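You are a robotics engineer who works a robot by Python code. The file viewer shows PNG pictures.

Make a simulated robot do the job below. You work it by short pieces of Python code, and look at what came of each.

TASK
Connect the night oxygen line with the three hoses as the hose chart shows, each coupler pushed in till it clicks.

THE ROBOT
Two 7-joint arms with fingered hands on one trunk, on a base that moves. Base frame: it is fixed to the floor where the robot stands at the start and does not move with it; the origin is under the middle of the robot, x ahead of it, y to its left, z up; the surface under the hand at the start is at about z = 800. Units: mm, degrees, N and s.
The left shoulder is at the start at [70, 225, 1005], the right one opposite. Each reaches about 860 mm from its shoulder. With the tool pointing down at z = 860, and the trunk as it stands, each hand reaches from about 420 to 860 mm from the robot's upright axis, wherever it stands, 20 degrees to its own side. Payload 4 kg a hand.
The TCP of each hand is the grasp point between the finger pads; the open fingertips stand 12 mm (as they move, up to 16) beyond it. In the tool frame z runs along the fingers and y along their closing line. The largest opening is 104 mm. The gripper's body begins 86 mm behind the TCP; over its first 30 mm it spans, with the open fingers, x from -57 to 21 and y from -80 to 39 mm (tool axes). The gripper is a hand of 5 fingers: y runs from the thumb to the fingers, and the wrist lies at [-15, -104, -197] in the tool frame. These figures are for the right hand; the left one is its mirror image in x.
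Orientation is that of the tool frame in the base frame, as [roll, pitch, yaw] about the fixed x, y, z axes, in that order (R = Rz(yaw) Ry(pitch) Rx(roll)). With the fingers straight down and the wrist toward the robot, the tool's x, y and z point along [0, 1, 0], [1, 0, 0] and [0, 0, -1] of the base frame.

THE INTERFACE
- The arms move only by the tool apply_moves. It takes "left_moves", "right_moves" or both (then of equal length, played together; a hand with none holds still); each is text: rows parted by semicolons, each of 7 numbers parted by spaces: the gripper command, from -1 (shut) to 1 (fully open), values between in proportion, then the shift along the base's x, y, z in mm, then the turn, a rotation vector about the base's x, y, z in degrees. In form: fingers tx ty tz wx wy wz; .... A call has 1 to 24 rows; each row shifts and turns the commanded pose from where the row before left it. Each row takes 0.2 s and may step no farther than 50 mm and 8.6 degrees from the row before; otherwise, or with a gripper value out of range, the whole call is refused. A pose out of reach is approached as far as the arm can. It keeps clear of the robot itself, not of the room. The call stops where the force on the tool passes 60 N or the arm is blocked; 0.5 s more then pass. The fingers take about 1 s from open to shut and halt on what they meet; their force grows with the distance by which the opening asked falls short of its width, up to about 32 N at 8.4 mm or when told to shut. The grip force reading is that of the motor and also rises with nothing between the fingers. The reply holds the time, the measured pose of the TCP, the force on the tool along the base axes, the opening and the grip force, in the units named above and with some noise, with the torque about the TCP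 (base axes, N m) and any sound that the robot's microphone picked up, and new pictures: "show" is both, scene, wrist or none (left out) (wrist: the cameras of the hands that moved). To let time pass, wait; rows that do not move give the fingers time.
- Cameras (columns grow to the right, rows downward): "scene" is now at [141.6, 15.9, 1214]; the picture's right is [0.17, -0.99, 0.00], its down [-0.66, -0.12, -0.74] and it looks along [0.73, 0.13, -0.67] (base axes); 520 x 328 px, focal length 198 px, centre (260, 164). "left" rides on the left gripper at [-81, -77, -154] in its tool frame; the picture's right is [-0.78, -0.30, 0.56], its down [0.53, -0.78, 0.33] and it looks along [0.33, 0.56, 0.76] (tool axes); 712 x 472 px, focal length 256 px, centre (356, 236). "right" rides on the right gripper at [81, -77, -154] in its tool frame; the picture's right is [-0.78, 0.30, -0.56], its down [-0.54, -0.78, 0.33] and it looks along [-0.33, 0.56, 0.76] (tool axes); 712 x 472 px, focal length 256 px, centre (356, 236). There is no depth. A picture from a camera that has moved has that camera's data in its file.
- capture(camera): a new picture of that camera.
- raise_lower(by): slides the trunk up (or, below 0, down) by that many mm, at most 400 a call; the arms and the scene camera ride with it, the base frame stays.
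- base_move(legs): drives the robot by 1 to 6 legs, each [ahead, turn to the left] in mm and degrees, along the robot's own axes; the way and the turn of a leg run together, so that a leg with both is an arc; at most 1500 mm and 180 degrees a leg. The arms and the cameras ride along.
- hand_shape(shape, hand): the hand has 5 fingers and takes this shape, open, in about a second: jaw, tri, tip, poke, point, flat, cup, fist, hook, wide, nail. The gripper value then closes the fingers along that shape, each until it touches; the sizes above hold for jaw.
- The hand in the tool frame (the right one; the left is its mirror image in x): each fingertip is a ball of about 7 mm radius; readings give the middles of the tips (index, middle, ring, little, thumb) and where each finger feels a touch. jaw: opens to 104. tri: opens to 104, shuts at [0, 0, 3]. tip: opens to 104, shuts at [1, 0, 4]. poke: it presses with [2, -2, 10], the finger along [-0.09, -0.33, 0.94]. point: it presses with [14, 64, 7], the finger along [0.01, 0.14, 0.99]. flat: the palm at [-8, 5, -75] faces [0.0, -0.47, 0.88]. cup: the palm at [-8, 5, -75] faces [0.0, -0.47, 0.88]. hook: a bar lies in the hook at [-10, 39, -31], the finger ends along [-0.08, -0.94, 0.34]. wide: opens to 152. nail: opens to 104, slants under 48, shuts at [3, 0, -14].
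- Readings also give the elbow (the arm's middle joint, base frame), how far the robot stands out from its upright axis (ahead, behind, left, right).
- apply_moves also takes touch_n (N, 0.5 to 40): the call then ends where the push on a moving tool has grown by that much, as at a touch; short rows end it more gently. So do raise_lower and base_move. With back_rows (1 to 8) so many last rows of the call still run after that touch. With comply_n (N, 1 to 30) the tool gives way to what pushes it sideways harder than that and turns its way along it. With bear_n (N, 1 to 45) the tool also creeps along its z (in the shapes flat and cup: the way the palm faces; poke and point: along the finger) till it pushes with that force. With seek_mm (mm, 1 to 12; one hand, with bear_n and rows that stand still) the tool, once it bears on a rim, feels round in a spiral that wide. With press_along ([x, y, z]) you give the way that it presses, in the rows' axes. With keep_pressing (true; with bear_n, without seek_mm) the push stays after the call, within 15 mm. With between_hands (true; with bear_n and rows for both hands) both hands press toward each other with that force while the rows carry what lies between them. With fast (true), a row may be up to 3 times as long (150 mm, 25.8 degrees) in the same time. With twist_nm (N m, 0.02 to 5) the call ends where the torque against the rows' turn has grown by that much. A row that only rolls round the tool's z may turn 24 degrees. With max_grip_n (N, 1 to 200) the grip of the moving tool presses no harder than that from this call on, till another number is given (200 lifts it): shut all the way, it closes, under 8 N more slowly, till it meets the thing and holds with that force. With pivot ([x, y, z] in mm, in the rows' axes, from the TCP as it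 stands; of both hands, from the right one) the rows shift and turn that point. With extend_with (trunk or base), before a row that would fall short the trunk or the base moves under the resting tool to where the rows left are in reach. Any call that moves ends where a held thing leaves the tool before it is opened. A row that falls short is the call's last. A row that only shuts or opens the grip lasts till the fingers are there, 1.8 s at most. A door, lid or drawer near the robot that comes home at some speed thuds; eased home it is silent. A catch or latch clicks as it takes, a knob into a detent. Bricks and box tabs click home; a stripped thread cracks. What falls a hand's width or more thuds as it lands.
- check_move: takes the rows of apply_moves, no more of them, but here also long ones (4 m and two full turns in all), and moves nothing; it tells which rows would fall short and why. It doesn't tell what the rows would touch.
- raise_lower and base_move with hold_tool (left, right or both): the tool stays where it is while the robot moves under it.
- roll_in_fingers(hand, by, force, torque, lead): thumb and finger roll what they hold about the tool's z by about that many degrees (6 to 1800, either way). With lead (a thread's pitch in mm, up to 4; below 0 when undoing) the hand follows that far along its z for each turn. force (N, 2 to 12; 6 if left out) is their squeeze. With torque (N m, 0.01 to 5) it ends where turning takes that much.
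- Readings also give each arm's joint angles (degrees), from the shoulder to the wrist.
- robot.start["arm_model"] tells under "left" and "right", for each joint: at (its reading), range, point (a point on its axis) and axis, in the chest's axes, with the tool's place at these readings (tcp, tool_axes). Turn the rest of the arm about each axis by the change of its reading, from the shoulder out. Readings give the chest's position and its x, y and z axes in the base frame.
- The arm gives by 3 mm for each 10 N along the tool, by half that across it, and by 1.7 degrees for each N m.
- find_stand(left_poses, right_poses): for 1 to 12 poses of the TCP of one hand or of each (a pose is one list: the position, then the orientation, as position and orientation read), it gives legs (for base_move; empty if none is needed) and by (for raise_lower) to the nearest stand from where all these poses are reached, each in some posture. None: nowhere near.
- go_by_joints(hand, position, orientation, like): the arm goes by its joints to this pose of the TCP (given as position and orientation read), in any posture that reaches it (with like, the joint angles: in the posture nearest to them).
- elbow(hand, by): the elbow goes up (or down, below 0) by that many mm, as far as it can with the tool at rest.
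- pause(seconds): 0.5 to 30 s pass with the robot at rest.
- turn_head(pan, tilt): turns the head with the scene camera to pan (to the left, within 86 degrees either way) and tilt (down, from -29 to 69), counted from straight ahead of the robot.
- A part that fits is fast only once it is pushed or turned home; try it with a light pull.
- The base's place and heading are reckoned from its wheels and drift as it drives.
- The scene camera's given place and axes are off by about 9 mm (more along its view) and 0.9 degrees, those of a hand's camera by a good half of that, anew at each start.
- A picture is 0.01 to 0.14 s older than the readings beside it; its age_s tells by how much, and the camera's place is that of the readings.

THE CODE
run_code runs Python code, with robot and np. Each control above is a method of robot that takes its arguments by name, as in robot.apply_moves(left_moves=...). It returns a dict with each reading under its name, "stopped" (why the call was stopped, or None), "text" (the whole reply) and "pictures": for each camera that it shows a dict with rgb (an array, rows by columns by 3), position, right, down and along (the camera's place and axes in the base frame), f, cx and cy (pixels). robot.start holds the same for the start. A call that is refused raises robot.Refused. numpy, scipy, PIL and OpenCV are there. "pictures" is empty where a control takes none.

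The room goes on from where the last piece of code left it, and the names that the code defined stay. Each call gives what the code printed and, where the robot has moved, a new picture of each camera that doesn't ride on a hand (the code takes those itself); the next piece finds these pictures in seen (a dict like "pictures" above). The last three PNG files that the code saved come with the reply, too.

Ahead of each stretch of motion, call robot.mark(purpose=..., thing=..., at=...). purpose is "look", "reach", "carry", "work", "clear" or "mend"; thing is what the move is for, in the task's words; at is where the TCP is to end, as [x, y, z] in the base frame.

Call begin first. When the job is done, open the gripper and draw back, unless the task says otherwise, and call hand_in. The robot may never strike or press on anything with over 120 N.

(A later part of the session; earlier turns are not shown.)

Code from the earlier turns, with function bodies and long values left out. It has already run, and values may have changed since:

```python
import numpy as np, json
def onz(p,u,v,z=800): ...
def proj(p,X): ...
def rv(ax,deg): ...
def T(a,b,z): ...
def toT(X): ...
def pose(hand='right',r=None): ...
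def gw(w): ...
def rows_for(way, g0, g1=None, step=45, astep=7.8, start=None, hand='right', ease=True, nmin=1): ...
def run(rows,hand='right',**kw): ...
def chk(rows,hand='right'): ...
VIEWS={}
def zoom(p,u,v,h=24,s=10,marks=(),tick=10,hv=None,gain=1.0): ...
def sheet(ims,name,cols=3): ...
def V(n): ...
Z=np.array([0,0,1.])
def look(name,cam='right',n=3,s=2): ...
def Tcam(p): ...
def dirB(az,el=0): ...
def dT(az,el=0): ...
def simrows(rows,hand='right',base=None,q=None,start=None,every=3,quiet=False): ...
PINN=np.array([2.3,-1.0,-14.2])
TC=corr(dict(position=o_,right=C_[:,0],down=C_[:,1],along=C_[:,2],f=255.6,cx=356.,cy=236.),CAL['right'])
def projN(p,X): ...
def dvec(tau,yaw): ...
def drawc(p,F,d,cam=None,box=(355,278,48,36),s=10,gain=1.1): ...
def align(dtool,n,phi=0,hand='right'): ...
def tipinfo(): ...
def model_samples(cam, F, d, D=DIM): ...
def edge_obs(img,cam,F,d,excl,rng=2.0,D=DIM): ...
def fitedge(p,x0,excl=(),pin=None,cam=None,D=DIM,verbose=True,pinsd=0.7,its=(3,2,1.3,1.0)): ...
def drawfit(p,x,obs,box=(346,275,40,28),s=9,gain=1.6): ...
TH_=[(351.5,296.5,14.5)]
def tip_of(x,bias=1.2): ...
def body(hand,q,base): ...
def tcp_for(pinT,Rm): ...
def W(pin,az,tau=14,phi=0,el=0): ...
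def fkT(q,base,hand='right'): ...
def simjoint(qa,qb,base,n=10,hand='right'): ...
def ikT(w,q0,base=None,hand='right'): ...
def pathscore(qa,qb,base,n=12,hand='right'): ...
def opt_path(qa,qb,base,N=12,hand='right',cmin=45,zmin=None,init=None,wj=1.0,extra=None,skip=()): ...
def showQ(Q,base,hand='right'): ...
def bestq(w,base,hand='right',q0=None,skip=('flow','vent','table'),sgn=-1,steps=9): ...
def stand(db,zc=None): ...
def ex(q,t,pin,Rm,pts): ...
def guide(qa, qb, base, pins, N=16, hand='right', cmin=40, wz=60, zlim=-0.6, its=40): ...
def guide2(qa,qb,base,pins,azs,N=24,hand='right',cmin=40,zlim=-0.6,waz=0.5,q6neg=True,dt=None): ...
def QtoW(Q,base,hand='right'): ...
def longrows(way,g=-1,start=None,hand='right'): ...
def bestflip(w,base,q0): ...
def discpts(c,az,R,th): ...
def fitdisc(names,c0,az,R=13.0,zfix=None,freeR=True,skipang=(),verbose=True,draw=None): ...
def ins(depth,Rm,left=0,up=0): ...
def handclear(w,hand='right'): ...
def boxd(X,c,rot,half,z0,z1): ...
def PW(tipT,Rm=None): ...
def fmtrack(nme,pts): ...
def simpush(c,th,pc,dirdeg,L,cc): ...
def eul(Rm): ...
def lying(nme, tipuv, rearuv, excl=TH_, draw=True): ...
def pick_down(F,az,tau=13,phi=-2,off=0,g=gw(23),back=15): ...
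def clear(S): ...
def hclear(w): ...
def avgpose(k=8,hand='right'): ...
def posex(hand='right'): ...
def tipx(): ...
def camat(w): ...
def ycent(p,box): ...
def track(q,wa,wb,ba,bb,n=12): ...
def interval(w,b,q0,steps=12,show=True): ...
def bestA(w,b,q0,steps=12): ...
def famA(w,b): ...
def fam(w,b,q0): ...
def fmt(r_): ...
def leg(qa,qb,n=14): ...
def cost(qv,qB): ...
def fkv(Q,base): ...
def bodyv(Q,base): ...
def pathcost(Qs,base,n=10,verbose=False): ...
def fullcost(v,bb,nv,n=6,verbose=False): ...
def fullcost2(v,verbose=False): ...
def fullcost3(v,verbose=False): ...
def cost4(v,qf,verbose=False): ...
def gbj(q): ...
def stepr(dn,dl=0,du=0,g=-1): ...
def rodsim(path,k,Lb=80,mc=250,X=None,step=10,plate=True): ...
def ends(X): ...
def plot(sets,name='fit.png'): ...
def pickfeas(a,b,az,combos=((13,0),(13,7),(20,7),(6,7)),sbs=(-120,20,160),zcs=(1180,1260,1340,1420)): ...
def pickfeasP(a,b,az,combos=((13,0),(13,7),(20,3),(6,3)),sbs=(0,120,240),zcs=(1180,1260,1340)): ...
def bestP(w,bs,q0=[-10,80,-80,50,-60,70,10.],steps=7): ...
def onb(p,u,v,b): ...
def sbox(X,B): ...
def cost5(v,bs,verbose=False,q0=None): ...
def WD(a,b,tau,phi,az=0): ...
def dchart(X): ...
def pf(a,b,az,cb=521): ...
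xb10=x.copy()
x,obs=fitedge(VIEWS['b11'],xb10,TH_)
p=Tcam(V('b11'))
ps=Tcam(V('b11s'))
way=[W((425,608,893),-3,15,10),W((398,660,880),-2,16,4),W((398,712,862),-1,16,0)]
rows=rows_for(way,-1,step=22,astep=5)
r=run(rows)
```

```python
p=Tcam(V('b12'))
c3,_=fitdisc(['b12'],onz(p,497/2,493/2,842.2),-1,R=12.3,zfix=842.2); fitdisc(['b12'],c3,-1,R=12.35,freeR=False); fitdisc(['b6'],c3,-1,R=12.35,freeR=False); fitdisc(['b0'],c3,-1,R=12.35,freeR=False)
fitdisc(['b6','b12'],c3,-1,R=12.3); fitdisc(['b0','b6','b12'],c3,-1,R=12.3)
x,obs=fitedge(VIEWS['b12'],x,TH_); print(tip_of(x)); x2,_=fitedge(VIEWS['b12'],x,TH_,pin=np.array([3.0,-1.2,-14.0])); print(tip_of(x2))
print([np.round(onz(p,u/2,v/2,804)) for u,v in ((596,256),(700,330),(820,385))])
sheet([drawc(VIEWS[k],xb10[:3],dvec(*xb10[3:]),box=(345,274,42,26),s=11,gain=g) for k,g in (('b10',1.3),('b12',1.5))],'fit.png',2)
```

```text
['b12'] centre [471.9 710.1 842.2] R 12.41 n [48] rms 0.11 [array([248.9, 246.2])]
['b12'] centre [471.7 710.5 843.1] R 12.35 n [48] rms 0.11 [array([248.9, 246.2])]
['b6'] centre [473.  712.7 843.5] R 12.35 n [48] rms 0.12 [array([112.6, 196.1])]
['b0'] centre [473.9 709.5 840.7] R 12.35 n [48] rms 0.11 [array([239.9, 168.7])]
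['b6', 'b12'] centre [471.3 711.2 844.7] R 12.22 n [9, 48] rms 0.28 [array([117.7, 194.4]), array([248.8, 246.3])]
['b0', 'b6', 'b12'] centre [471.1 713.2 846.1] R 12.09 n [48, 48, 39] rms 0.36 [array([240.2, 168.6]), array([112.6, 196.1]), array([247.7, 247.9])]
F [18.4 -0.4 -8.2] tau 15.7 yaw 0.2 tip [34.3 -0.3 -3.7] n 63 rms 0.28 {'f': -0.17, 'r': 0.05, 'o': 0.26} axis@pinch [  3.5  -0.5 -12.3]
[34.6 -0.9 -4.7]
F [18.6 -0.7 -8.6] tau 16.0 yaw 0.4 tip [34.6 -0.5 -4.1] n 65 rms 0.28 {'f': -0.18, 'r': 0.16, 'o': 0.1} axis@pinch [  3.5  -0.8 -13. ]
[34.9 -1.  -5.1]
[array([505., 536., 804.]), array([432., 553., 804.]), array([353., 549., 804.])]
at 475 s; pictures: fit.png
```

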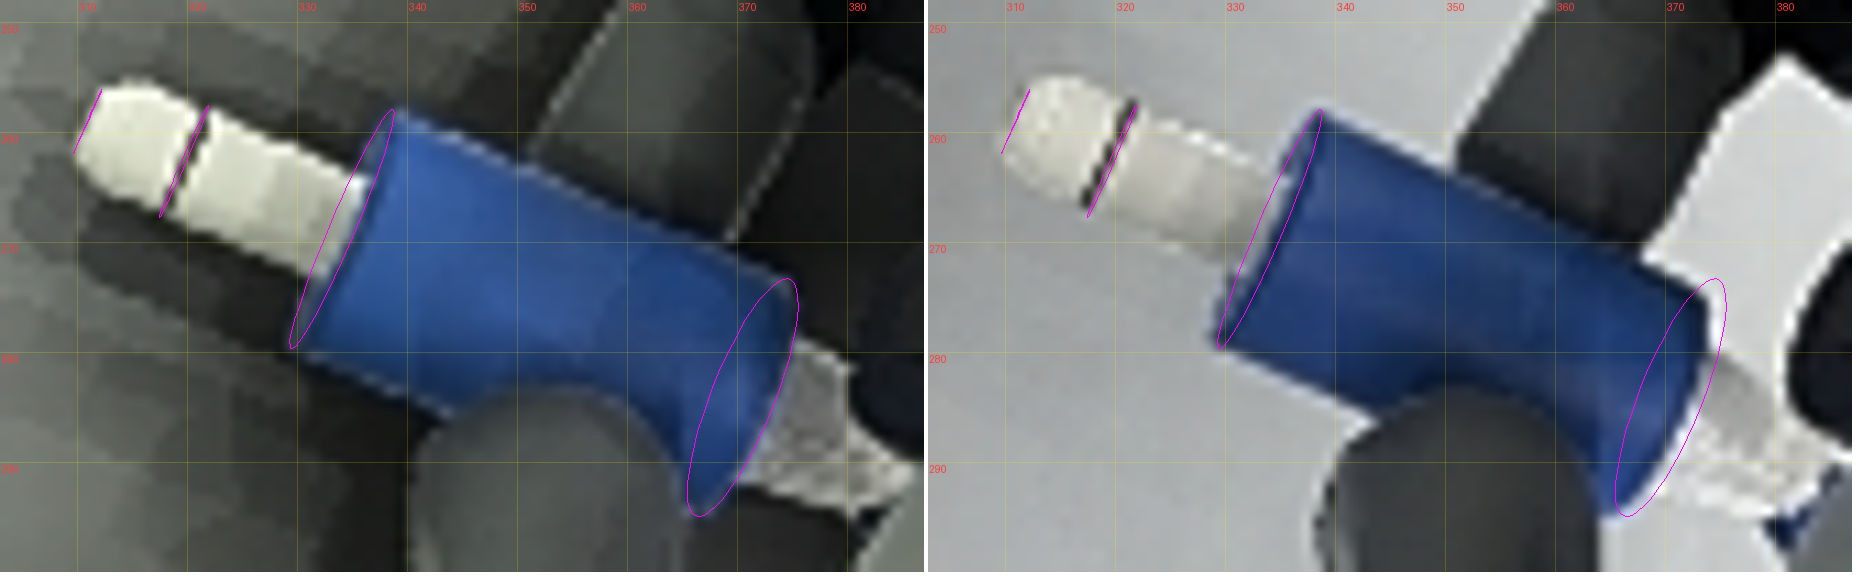

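```python
az=-0.9; n=dT(az); lt=np.cross(Z,n); port=T(471.8,710.3,842.2)+lt*0.6+Z*0.8
tipt=np.array([34.9,-1.2,-5.4]); Rin=align(dvec(16,0.2),n,0)
w=ins(-15,Rin); print(hclear(w),hclear(ins(20,Rin)))
rows=rows_for([ins(-26,Rin,0,5),w],-1,step=12,astep=4); chk(rows+longrows([ins(24,Rin)],start=w))
r=run(rows); tipx(); look('b13','right')
c4,_=fitdisc(['b13'],toT(port),az,R=12.3,zfix=842.2); x,obs=fitedge(VIEWS['b13'],x,TH_); print(tip_of(x))
```

```text
{'vent': 33} {'vent': 7}
5 rows: every row is in reach
right fingertips at the last pose, as now bent (base frame): [[576.0, 606.0, 842.0], [555.0, 623.0, 880.0], [537.0, 629.0, 883.0], [526.0, 633.0, 885.0], [581.0, 631.0, 843.0]]
t 475.8 stop None | T [424.3 709.  827.8] ori [-179.7, -16.1, -11.1] F [0.6, -0.6, -0.6] w 9.2 gf 7.7 q [-0.8, 69.3, -44.6, 109.2, -117.6, 96.9, 42.7] elb [ 510.7  602.8 1183.7]
   >> right joints allow a turn about the tool's z of: [110.0, -80.0]
   tip depth -15.0 left -2.1 up -0.6 | F along 0.7 left -0.5 up -0.6 [3.2, 11.2, -13.4] [2.9, -13.7, -14.7] [[3.5, 6.9, -12.9], None, None, None, [3.6, -7.3, -15.3]]
['b13'] centre [471.2 710.7 842.2] R 12.42 n [48] rms 0.16 [array([287.3, 250.9])]
F [18.1 -0.3 -7.7] tau 16.2 yaw -0.1 tip [34.1 -0.3 -3. ] n 67 rms 0.29 {'f': -0.11, 'r': 0.01, 'o': 0.36, 't': -0.94} axis@pinch [  3.5  -0.3 -11.9]
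[34.4 -0.8 -4.1]
at 476 s; pictures: scene, b13.png
```

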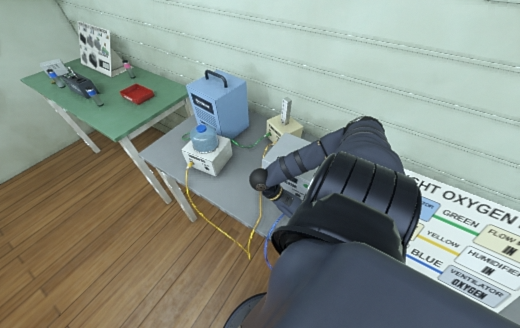

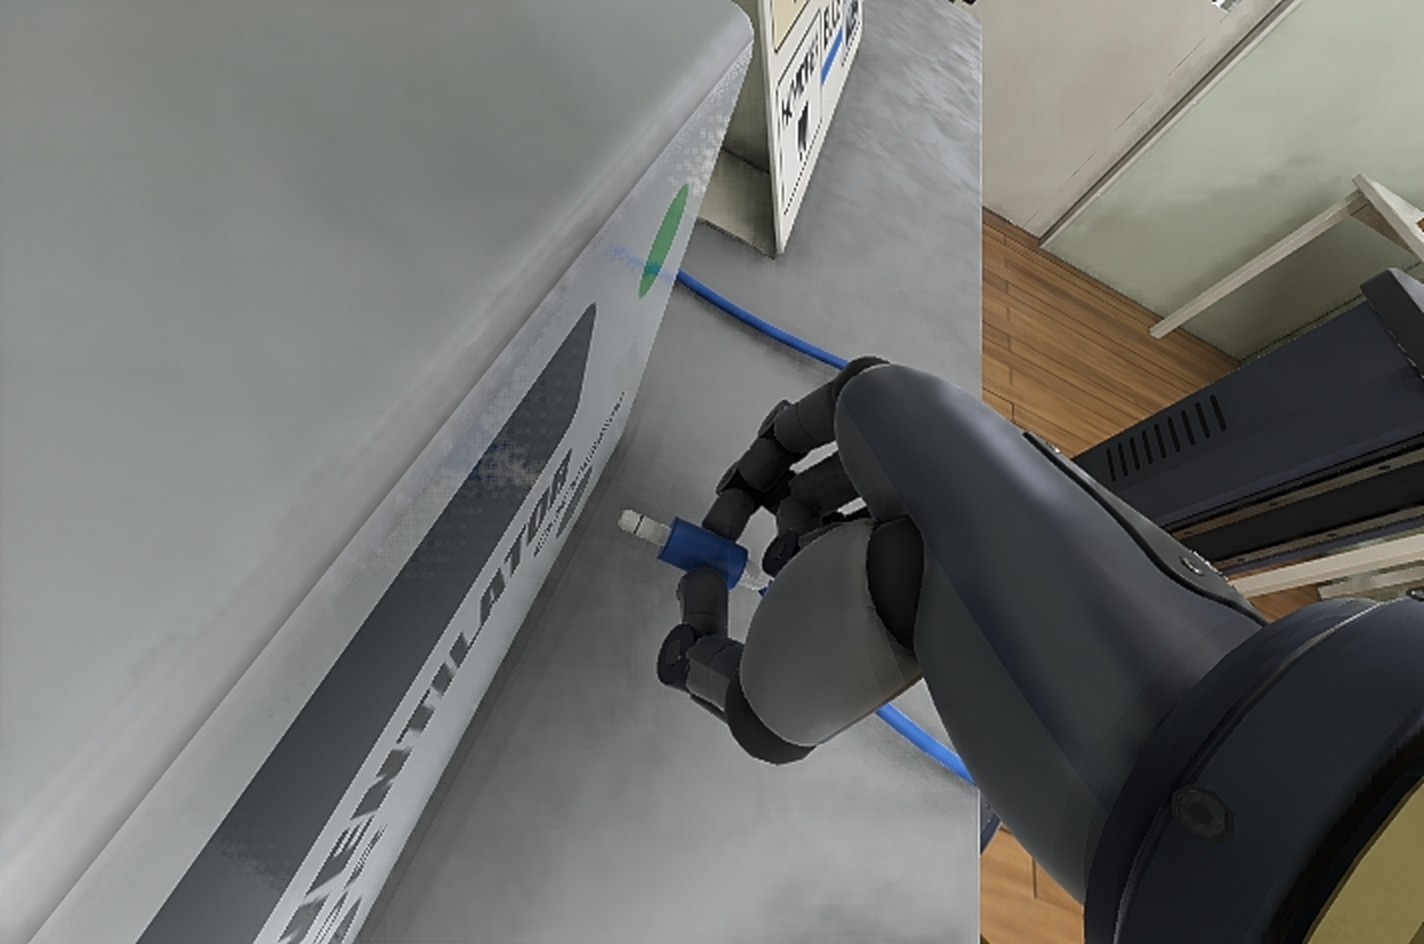

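```python
def tip_in_view(nme,tp):
    p=Tcam(V(nme)); Cw=np.c_[p['right'],p['down'],p['along']]; Ct=np.c_[TC['right'],TC['down'],TC['along']]
    return p['position']+Cw@Ct.T@(tp-TC['position'])
tipt=np.array([34.8,-1.1,-5.1]); tv=tip_in_view('b13',tipt); nT=toT(n); lT=toT(lt); d=tv-(c4+lT*0.6+[0,0,0.8]); e=np.array([d@nT,d@lT,d[2]]); print(np.round(tv,1),np.round(e,1))
port=T(*c4)+lt*0.6+Z*0.8
robot.mark(purpose='work',thing='blue coupler into the ventilator OXYGEN port',at=ins(16,Rin)[0].tolist())
k=3; rows=[stepr((-5-e[0])/k,-e[1]/k,-e[2]/k) for i in range(k)]+[stepr(1.6) for i in range(8)]
r=run(rows,touch_n=3); tipx(); look('b14','right'); d=tip_in_view('b14',tipt)-toT(port); print(np.round([d@nT,d@lT,d[2]],1))
```

```text
[456.7 708.9 842.1] [-14.5  -2.6  -0.9]
t 478.5 stop stopped in row 11 (right hand): the force on the tool changed by as much as was asked; the commanded pose now lies on the row's line, as far along as the tool got | T [442.9 712.4 829.3] ori [-179.7, -16.2, -11.1] F [-0.1, 0.2, -0.6] w 9.4 gf 11.7 q [-1.1, 71.2, -44.2, 107.3, -116.8, 95.2, 39.9] elb [ 510.   600.6 1195.5]
   >> right joints allow a turn about the tool's z of: [110.0, -80.0] | stopped in row 11 (right hand): the force on the tool changed by as much as was asked; the commanded pose now lies on the row's line, as far along as the tool got
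   tip depth 4.9 left 0.0 up 0.2 | F along -0.1 left 0.2 up -0.6 [3.7, 10.3, -14.2] [2.9, -13.0, -16.6] [[4.8, 6.7, -14.5], None, None, None, [2.9, -8.4, -14.8]]
[4.9 0.  0.2]
at 479 s; pictures: scene, b14.png
```

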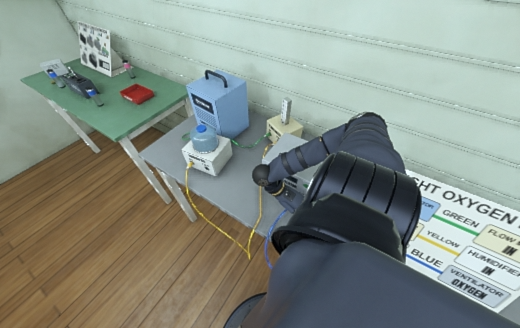

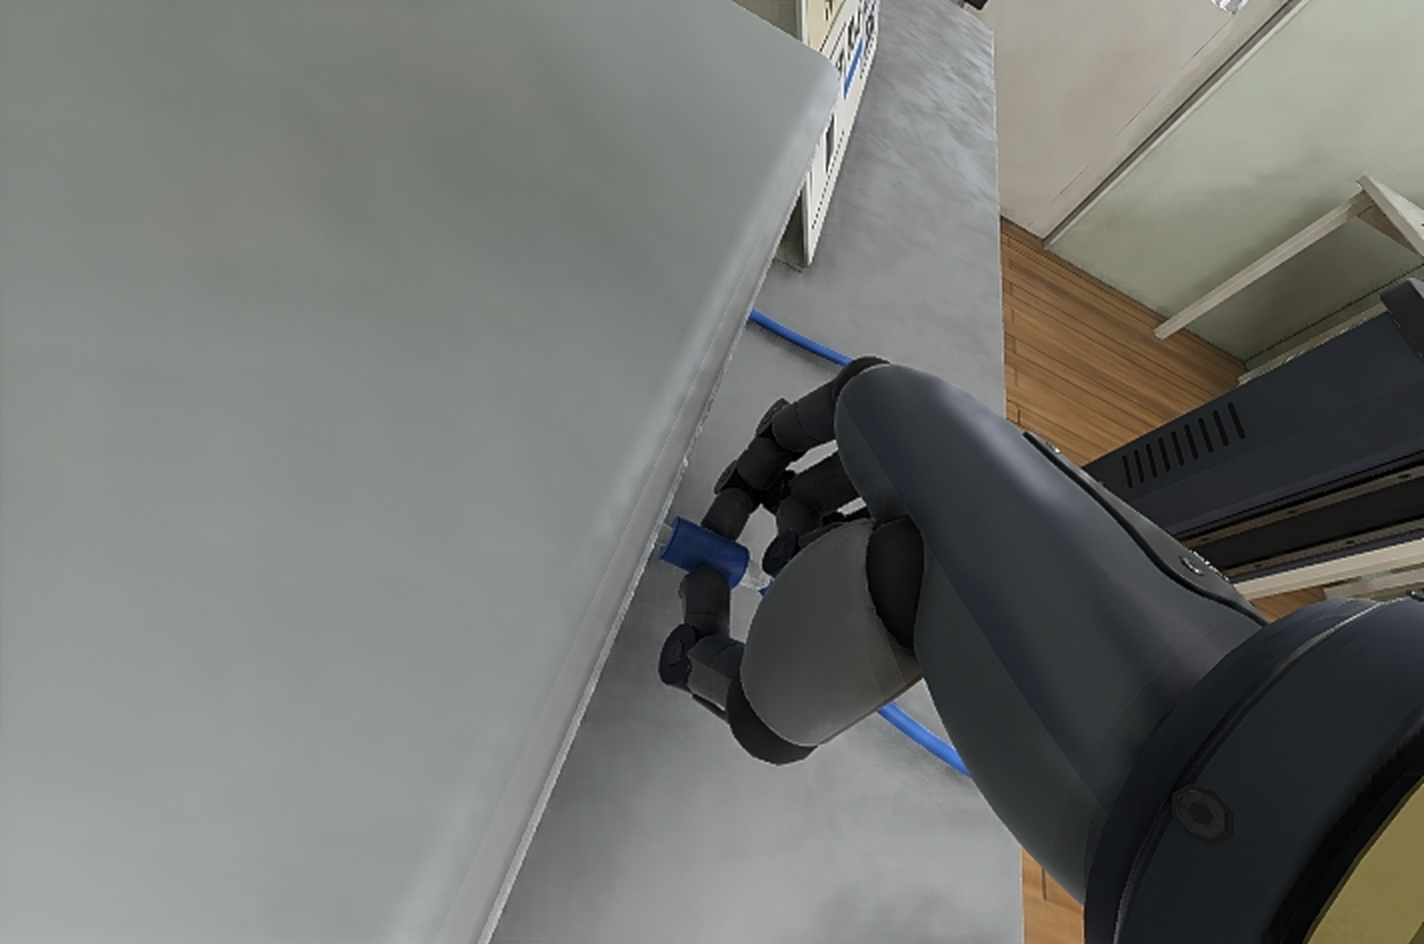

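```python
r=run([stepr(1.5) for i in range(3)],touch_n=7); tipx()
p0,R0=pose(); piv=(R0@np.array([2.5,-1.2,-15.0])).tolist()
r=run([stepr(0)]+[np.r_[-1,n*1.5,0,0,-0.45] for i in range(10)],max_grip_n=200,touch_n=24,pivot=piv); tipx(); print(r['right_ft_torque']); look('b15','right')
```

```text
t 479.6 stop None | T [445.3 711.3 828.2] ori [-179.7, -16.1, -11.1] F [-7.8, -0.6, -0.4] w 9.0 gf 17.9 q [-1.2, 71.4, -44.1, 107.0, -116.6, 94.8, 39.5] elb [ 511.5  602.2 1195.5]
   >> right joints allow a turn about the tool's z of: [110.0, -80.0]
   tip depth 8.7 left -0.1 up -0.0 | F along -7.5 left -2.1 up -0.4 [5.3, 10.7, -13.9] [2.9, -13.0, -16.6] [[5.3, 7.1, -14.2], None, None, None, [3.1, -7.9, -15.9]]
t 482.9 stop None | T [456.8 710.7 829.3] ori [-179.8, -15.9, -15.1] F [-9.8, 3.8, 1.8] w 8.2 gf 32.0 q [-1.5, 72.6, -42.9, 104.1, -113.1, 93.3, 39.0] elb [ 514.9  600.5 1201.9]
   >> right joints allow a turn about the tool's z of: [110.0, -80.0] | heard: snap
   tip depth 17.9 left -1.7 up -0.2 | F along -10.3 left 1.9 up 1.8 [4.1, 10.1, -14.2] [1.3, -12.0, -16.9] [[2.9, 6.4, -13.4], None, None, None, [1.6, -7.7, -15.7]]
[-0.03, -0.18, 0.05]
at 483 s; pictures: scene, b15.png
```

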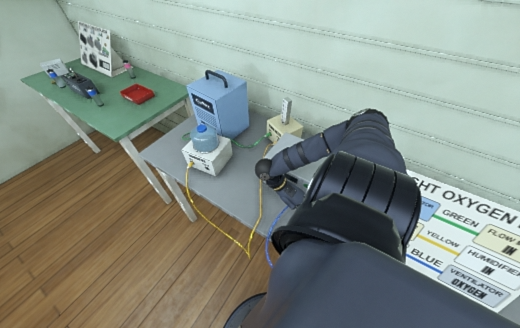

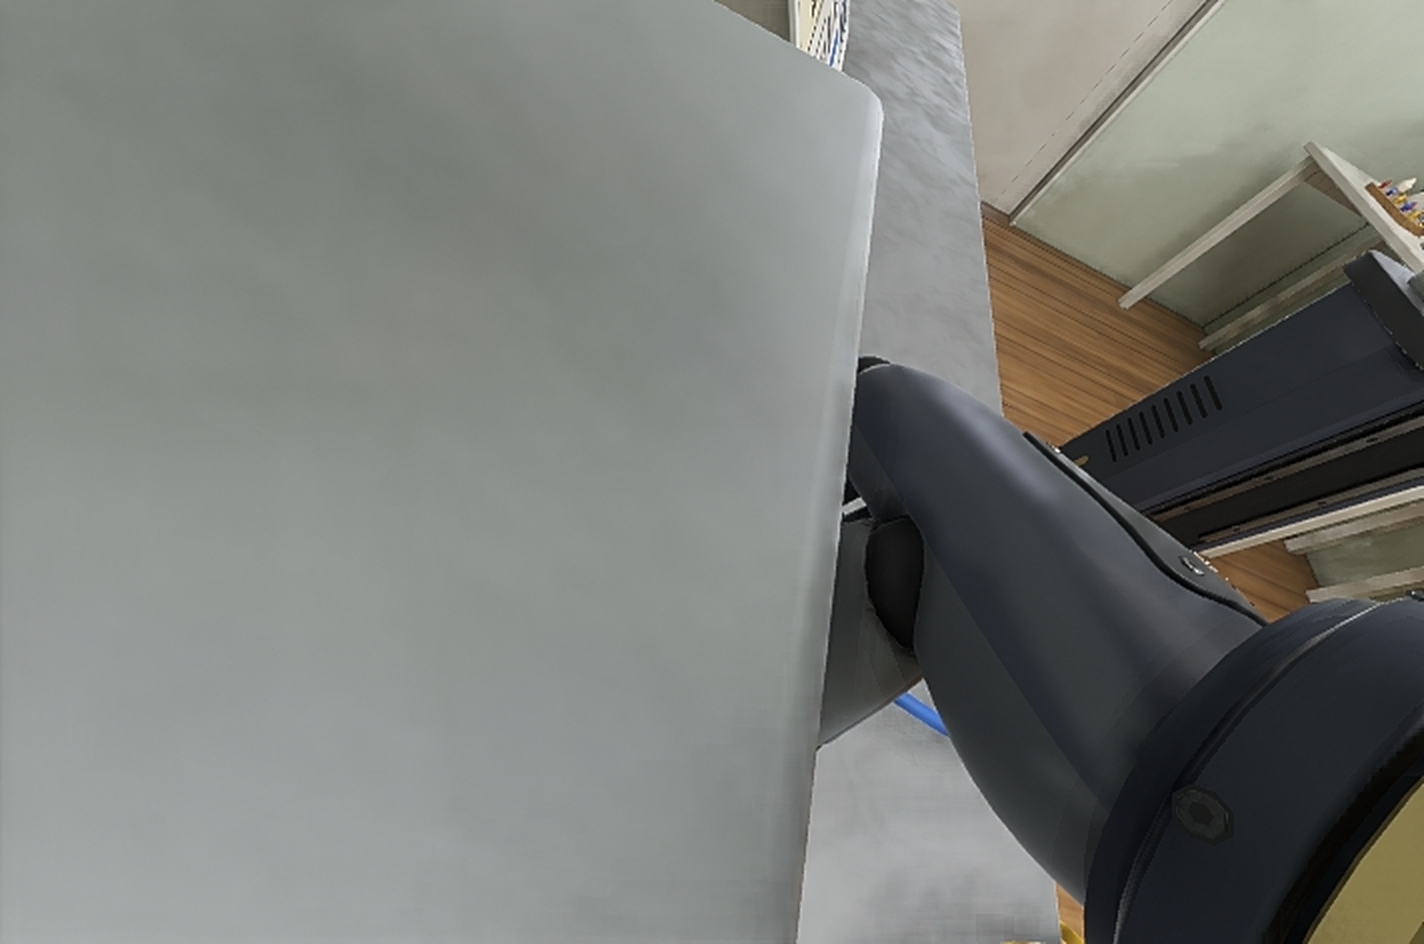

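```python
r=run([stepr(-1.8) for i in range(7)]+[stepr(0),stepr(0)]); tipx()
```

```text
t 484.8 stop None | T [455.2 712.1 828.7] ori [-179.8, -16.2, -15.1] F [8.3, 1.1, 1.9] w 7.7 gf 32.0 q [-1.3, 72.2, -43.0, 105.0, -113.6, 94.1, 40.1] elb [ 514.2  600.  1199.9]
   >> right joints allow a turn about the tool's z of: [110.0, -90.0]
   tip depth 14.7 left -0.6 up 1.0 | F along 7.9 left 2.6 up 1.9 [4.1, 10.1, -14.2] [4.1, -12.8, -16.1] [[4.1, 6.1, -13.4], None, None, None, [3.6, -8.0, -14.8]]
at 485 s; pictures: scene
```

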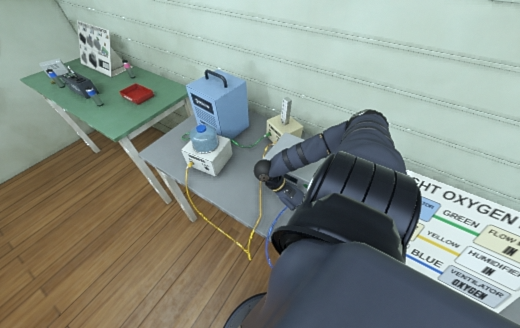

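```python
robot.mark(purpose='clear',thing='blue hose coupler',at=T(420,690,880).tolist())
rows=[stepr(2,0,0,gw(14)),stepr(0,0,0,gw(24)),stepr(0,0,0,gw(24)),stepr(-3,0,9,gw(24)),stepr(-10,0,16,gw(24)),stepr(-14,-8,18,gw(24)),stepr(-10,-14,10,gw(24))]
r=run(rows,max_grip_n=13); look('b16','right')
```

```text
t 487.4 stop None | T [415.7 689.4 881.5] ori [-179.8, -16.1, -15.2] F [0.3, -0.1, 0.5] w 25.0 gf 0.2 q [-3.6, 78.9, -41.8, 119.7, -108.7, 94.9, 50.2] elb [ 527.5  600.3 1238.1]
   >> right joints allow a turn about the tool's z of: [260.0, -90.0]
at 487 s; pictures: scene, b16.png
```

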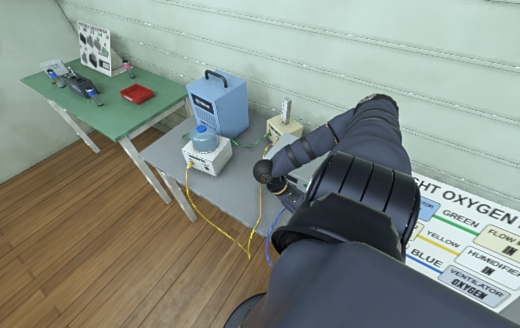

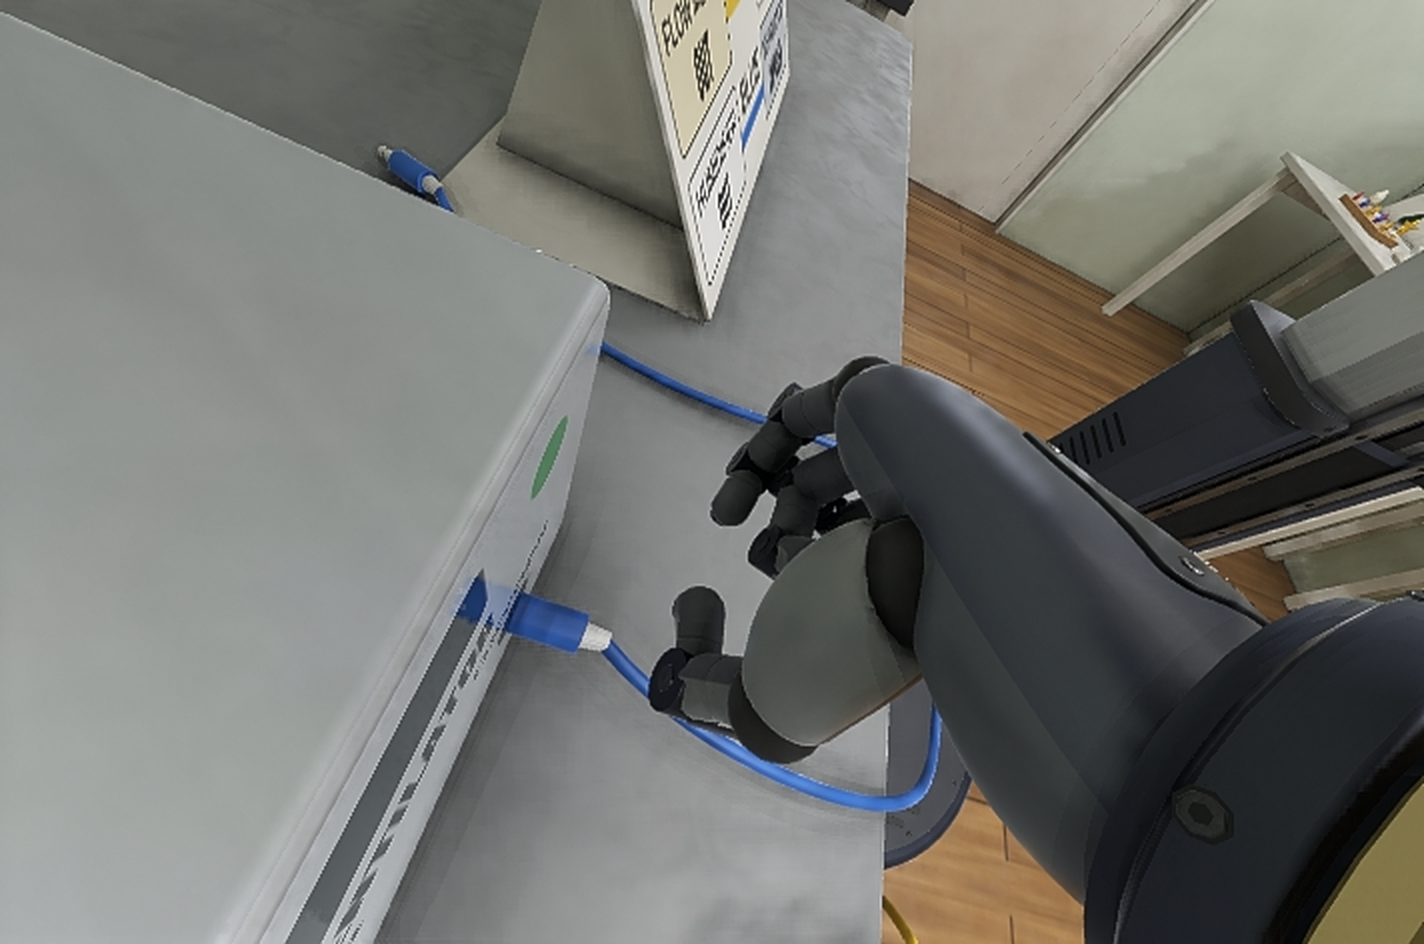

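```python
FL,azL=lying('b11',(403/2,224/2),(462/2,274/2),excl=[],draw=False); FL2,azL2=lying('b16',(378/2,149/2),(427/2,182/2),excl=[],draw=False)
pin=FL-dirB(azL)*15; print(pin,'index tip',pin+dirB(azL-90)*19.5)
way=[W((425,620,897),-4,15,8),W((490,580,895),-6,13,14),W((570,555,890),-14,13,12),W((pin[0]-22,pin[1]+28,862),azL,15,4)]
rows=rows_for(way,gw(24),gw(23),step=34,astep=7); q_,st=simrows(rows,every=1); chk(rows)
cv=camat(way[-1]); print([np.round(proj(cv,T(*X))) for X in (FL+dirB(azL)*16,FL-dirB(azL)*26,(624,486,803))])
for tau,phi in ((16,0),(16,-3),(13,0)): print(tau,phi,hclear(W((pin[0],pin[1],808),azL,tau,phi)))
```

```text
b11 F [648.8 463.7 807.5] az -21.0 n 60 rms 0.38
b16 F [651.9 466.9 807.5] az -17.4 n 59 rms 0.44
[634.8 469.1 807.5] index tip [627.8 450.9 807.5]
0 [418.3 670.5 882. ] q [  -7.   83.  -43.  123. -110.   89.   52.] err 0.000 elb [ 532.  596. 1259.] vent 45
1 [423.2 639.7 882.6] q [ -14.   91.  -46.  128. -114.   76.   56.] err 0.000 elb [ 536.  599. 1301.] vent 41
2 [428.9 614.7 882.7] q [ -18.   96.  -50.  131. -120.   65.   60.] err 0.000 elb [ 535.  607. 1331.] vent 35
3 [453.  597.4 882.1] q [ -20.  102.  -55.  130. -123.   53.   61.] err 0.000 elb [ 532.  618. 1362.] vent 19
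4 [485.6 584.7 881. ] q [ -22.  107.  -61.  126. -125.   41.   60.] err 0.000 elb [ 527.  627. 1384.] vent 25
5 [515.5 574.8 879.9] q [ -23.  109.  -62.  121. -119.   34.   55.] err 0.000 elb [ 524.  632. 1393.] chart 31
6 [547.  567.4 878.2] q [ -25.  110.  -62.  115. -107.   29.   45.] err 0.000 elb [ 523.  637. 1395.] chart 23
7 [572.2 556.1 875.6] q [-27. 109. -63. 110. -96.  27.  34.] err 0.000 elb [ 523.  638. 1392.] chart 26
8 [591.2 537.3 868.4] q [-28. 107. -63. 104. -85.  29.  25.] err 0.000 elb [ 527.  633. 1380.] chart 28
9 [607.4 512.4 855.8] q [-28. 103. -64.  97. -79.  32.  18.] err 0.000 elb [ 532.  622. 1360.] chart 28
10 [614.1 496.6 847.7] q [-28. 100. -65.  93. -77.  34.  16.] err 0.000 elb [ 534.  615. 1347.] chart 33
worst (19, 'vent', 3)
11 rows: every row is in reach
right fingertips at the last pose, as now bent (base frame): [[679.0, 364.0, 860.0], [673.0, 394.0, 891.0], [659.0, 405.0, 894.0], [649.0, 412.0, 898.0], [698.0, 399.0, 864.0]]
[array([277., 247.]), array([323., 267.]), array([322., 284.])]
16 0 {'vent': 30, 'chart': 21}
16 -3 {'vent': 21, 'chart': 22}
13 0 {'vent': 35, 'chart': 21}
at 487 s; pictures: scene
```

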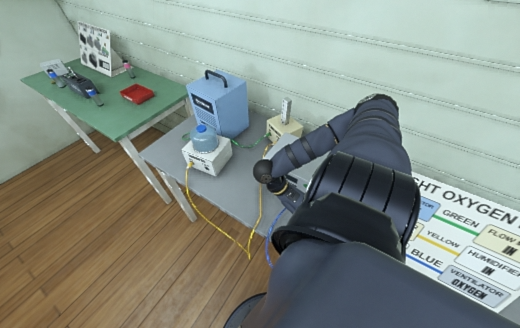

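```python
way=[W((418,618,897),-4,15,8),W((488,580,895),-6,13,14),W((570,560,890),-14,13,12),W((pin[0]-17,pin[1]+26,858),-19,15,4)]
rows=rows_for(way,gw(24),gw(23),step=34,astep=7); q_,st=simrows(rows,quiet=True)
robot.mark(purpose='reach',thing='blue hose, second coupler',at=T(637,470,794).tolist())
r=run(rows); look('b17','right'); p=Tcam(V('b17'))
F,az=lying('b17',projN(p,(FL2+dirB(-19)*16.6)[None])[0],projN(p,(FL2-dirB(-19)*26)[None])[0],excl=[])
```

```text
worst (23, 'vent', 3)
t 490.0 stop None | T [618.  492.4 843.5] ori [-175.9, -15.1, -30.3] F [-0.2, -0.2, -0.3] w 24.0 gf 0.0 q [-25.1, 99.2, -67.5, 92.4, -79.2, 33.6, 15.5] elb [ 531.2  612.  1343.2]
   >> right joints allow a turn about the tool's z of: [240.0, -70.0]
b17 F [653.  465.9 807.5] az -20.4 n 51 rms 0.46
at 490 s; pictures: scene, b17.png, fit.png
```

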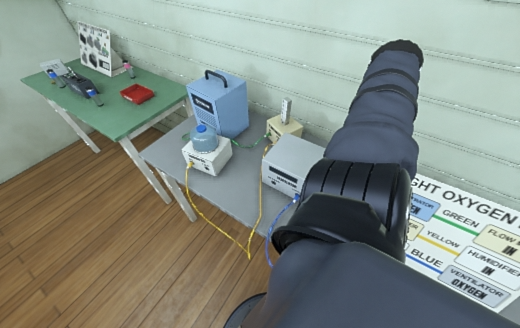

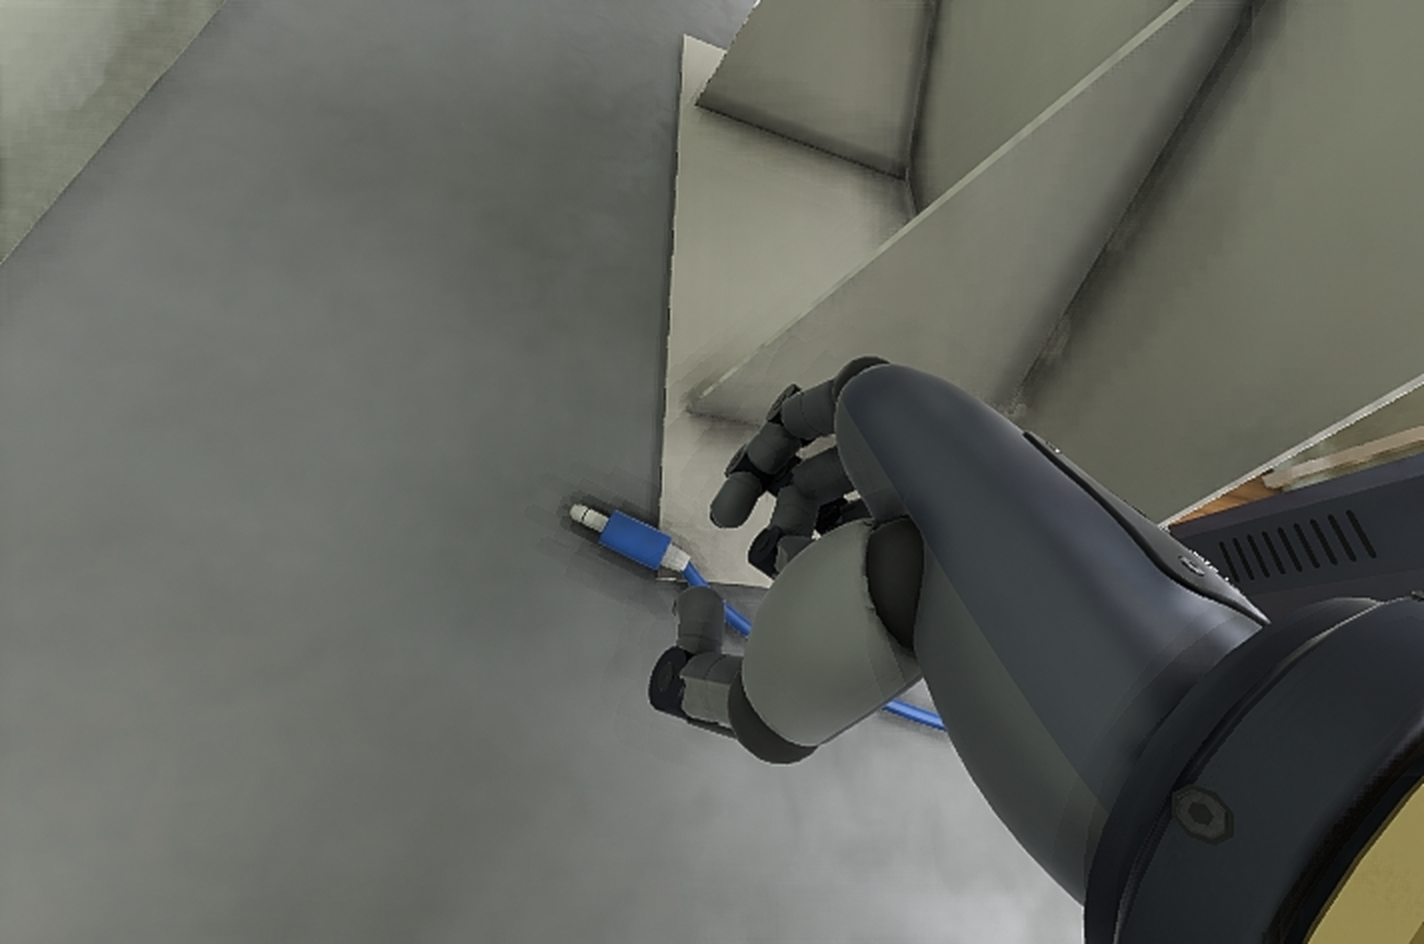

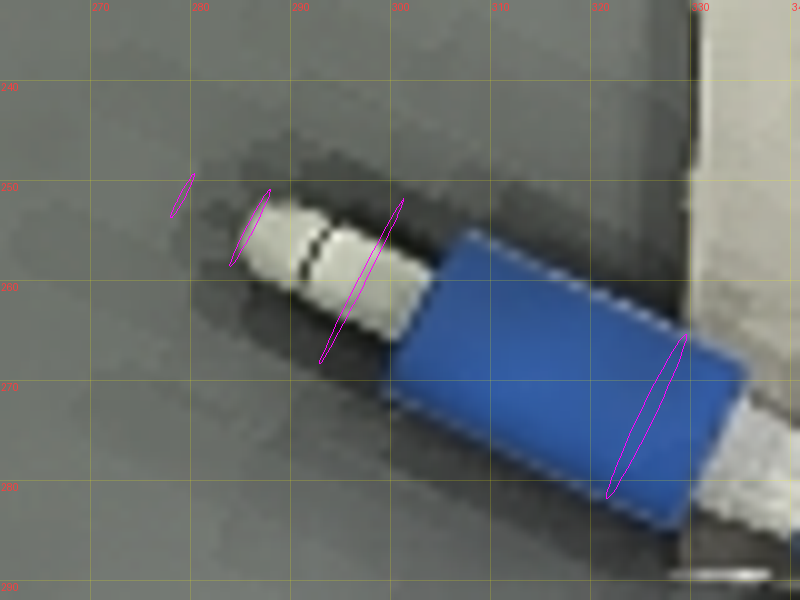

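```python
F,az=lying('b17',(285.3,254.5),(332.5,277),excl=[])
p=Tcam(V('b17'))
Rz=rv([0,0,1],-az); cam=dict(p)
for k in ['position','right','down','along']: cam[k]=Rz@p[k]
xx,ob=fitedge(VIEWS['b17'],np.r_[Rz@F,0,0],[],cam=cam,its=(2,1.5,1.2,1.0)); print('F',Rz.T@xx[:3],'pitch',xx[3],'az',az+xx[4])
for zz in (803,804,805): print(zz,[np.round(onz(p,u,v,zz),1)[:2] for u,v in ((328.3,289.5),(330,260),(331,235),(333,190),(380,292.5))])
zoom(VIEWS['b17'],325,272,45,12,hv=36,gain=1.3).save('fit2.png')
```

```text
b17 F [647.8 467.8 807.5] az -21.1 n 77 rms 0.33
F [435.  670.7 809.6] tau -6.2 yaw -2.0 tip [451.5 670.1 807.8] n 74 rms 0.20 {'f': -0.04, 'r': -0.04, 'o': 0.02, 't': -0.3} axis@pinch [  3.5 686.1 856.3]
F [647.6 468.6 809.6] pitch -6.18364756630154 az -23.17765467881038
803 [array([624.7, 487. ]), array([624.5, 460.8]), array([624.7, 436.5]), array([624.9, 386.5]), array([577.7, 485.9])]
804 [array([624.9, 487.2]), array([624.7, 461.2]), array([624.9, 437. ]), array([625.2, 387.2]), array([578.1, 486.2])]
805 [array([625.1, 487.5]), array([624.9, 461.6]), array([625.1, 437.5]), array([625.4, 387.9]), array([578.6, 486.4])]
at 490 s; pictures: fit.png, fit2.png
```

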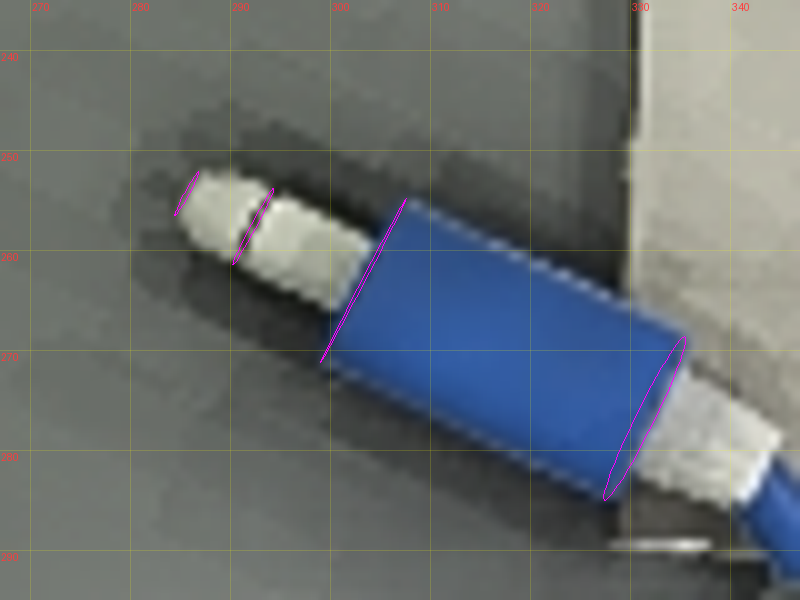

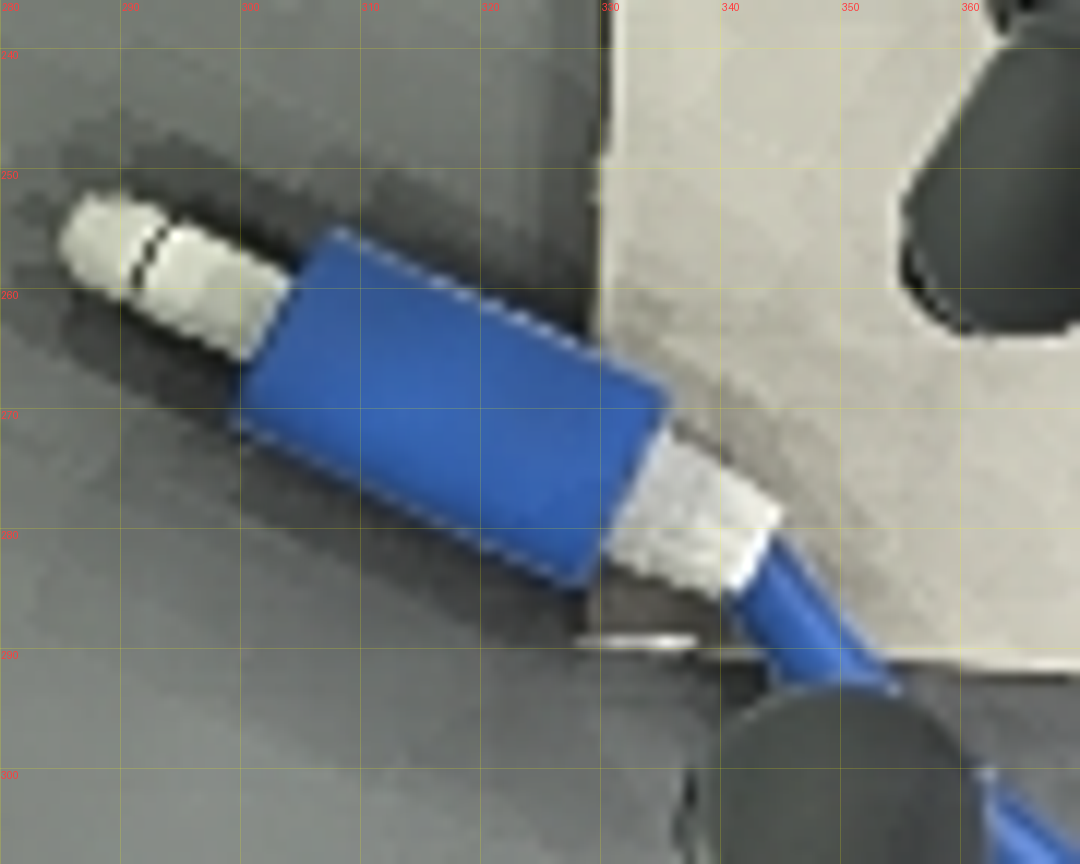

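```python
F=np.array([647.6,468.3,809.]); az=-22.5; pin=F-dirB(az)*14.3
w1=W((pin[0]-2,pin[1]+3,832),az,17,-1,el=-4); w2=W((pin[0],pin[1],817),az,17,-1,el=-4); print(hclear(W((pin[0],pin[1],809),az,17,-1,el=-4)))
r=run(rows_for([w1],gw(23),step=20))
rows=rows_for([w2],gw(23),step=8,ease=False)+[np.r_[gw(23),0,0,-1.5,0,0,0] for i in range(7)]
r=run(rows,touch_n=2); p0,R0=pose(); print('pinch',toT(p0+R0@PINN),'want',pin,[np.round(toT(p0+R0@np.array(r['right_fingertips'][i])),1) for i in (0,4)],r.get('right_touch')); look('b18','right')
```

```text
{'vent': 27, 'chart': 26}
t 490.8 stop None | T [633.2 475.1 816.1] ori [179.1, -13.0, -32.2] F [0.7, -0.1, -0.5] w 24.0 gf 0.0 q [-23.3, 91.7, -66.2, 79.6, -70.2, 43.0, 3.1] elb [ 534.3  592.  1303.7]
   >> right joints allow a turn about the tool's z of: [240.0, -80.0]
t 493.4 stop stopped in row 9 (right hand): the force on the tool changed by as much as was asked; the commanded pose now lies on the row's line, as far along as the tool got | T [635.8 473.5 795.2] ori [179.1, -13.1, -32.2] F [0.0, 0.3, 1.0] w 23.2 gf 0.1 q [-22.3, 87.5, -65.3, 75.1, -72.3, 44.6, 3.0] elb [ 534.8  584.1 1279.8]
   >> right joints allow a turn about the tool's z of: [240.0, -80.0] | stopped in row 9 (right hand): the force on the tool changed by as much as was asked; the commanded pose now lies on the row's line, as far along as the tool got
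pinch [635.4 475.  809.5] want [634.4 473.8 809. ] [array([627.4, 457.5, 809.8]), array([642.9, 493. , 809.7])] [[-2.0, 17.2, -8.0], None, None, None, None]
at 493 s; pictures: scene, b18.png
```

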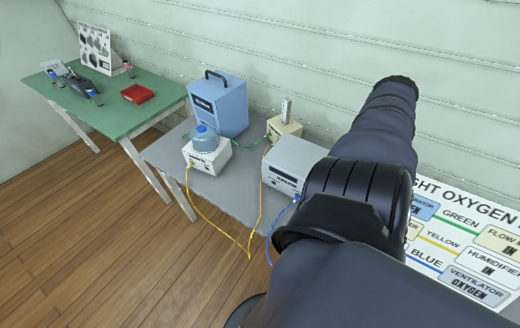

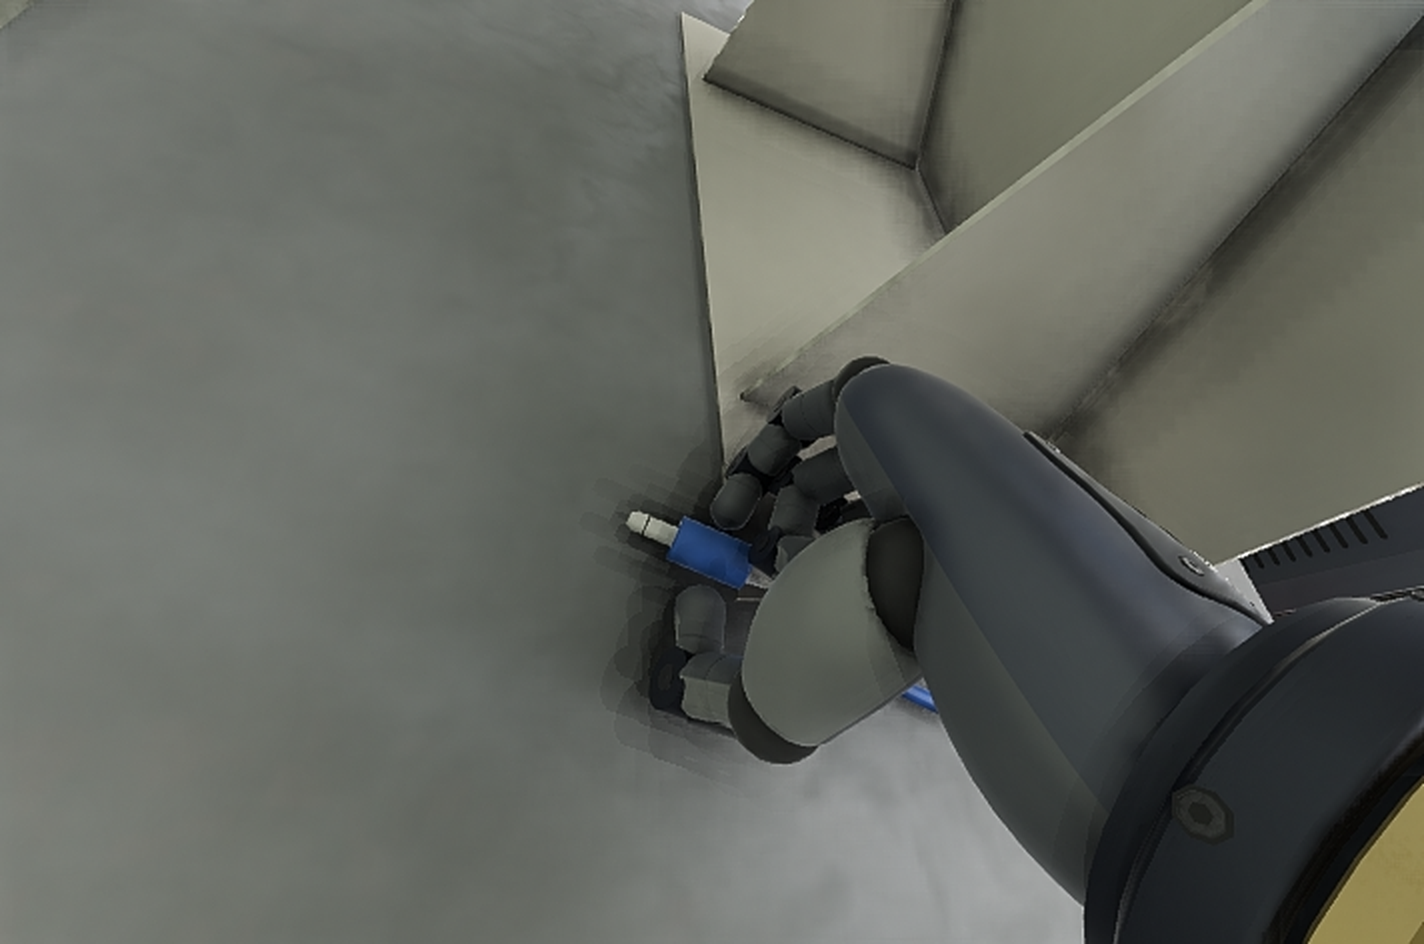

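```python
x=np.r_[np.array([3.0,-0.5,-14.5])+13.5*dvec(17,0),17,0]; x,obs=fitedge(VIEWS['b18'],x,[]); xb18=x.copy()
x_,_=fitedge(VIEWS['b9'],np.r_[np.array([3.0,-0.5,-14.5])+15*dvec(16,0),16,0],[])
print(r['right_fingertips'][0],r['right_fingertips'][4])
```

```text
F [16.4  0.2 -9.5] tau 20.9 yaw 1.1 tip [31.9  0.6 -3.6] n 72 rms 0.29 {'f': -0.11, 'r': 0.1, 'o': 0.01, 't': -0.85} axis@pinch [  3.5  -0.  -14.5]
F [ 18.2  -0.2 -10.1] tau 16.3 yaw 0.5 tip [34.1 -0.  -5.4] n 72 rms 0.27 {'f': -0.09, 'r': 0.22, 'o': -0.03} axis@pinch [  3.5  -0.3 -14.4]
[1.6, 18.2, -14.3] [2.5, -20.5, -14.6]
at 493 s; pictures: none, as the robot has not moved
```

```python
r=run([np.r_[-1,0,0,0,0,0,0]]*3,max_grip_n=13); print(r['right_fingertips'][0],r['right_fingertips'][4],r.get('right_touch'))
look('b19','right'); x,obs=fitedge(VIEWS['b19'],xb18-[0,1,0,0,0],TH_); xb19=x.copy(); print(tip_of(x))
```

```text
t 495.3 stop None | T [635.9 473.5 794.7] ori [179.2, -13.1, -32.2] F [-1.2, 0.1, 0.1] w 9.5 gf 12.9 q [-22.3, 87.4, -65.3, 75.0, -72.3, 44.5, 3.0] elb [ 535.8  586.4 1280.9]
   >> right joints allow a turn about the tool's z of: [240.0, -80.0]
[3.2, 11.6, -14.0] [2.0, -12.1, -15.3] [[2.4, 6.8, -14.8], None, None, None, [2.5, -8.5, -15.5]]
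F [16.2 -1.2 -8.8] tau 20.4 yaw -1.9 tip [31.7 -1.8 -3. ] n 67 rms 0.31 {'f': -0.05, 'r': 0.06, 'o': 0.05, 't': -0.82} axis@pinch [  3.5  -0.8 -13.6]
[32.  -2.3 -4.1]
at 495 s; pictures: scene, b19.png
```

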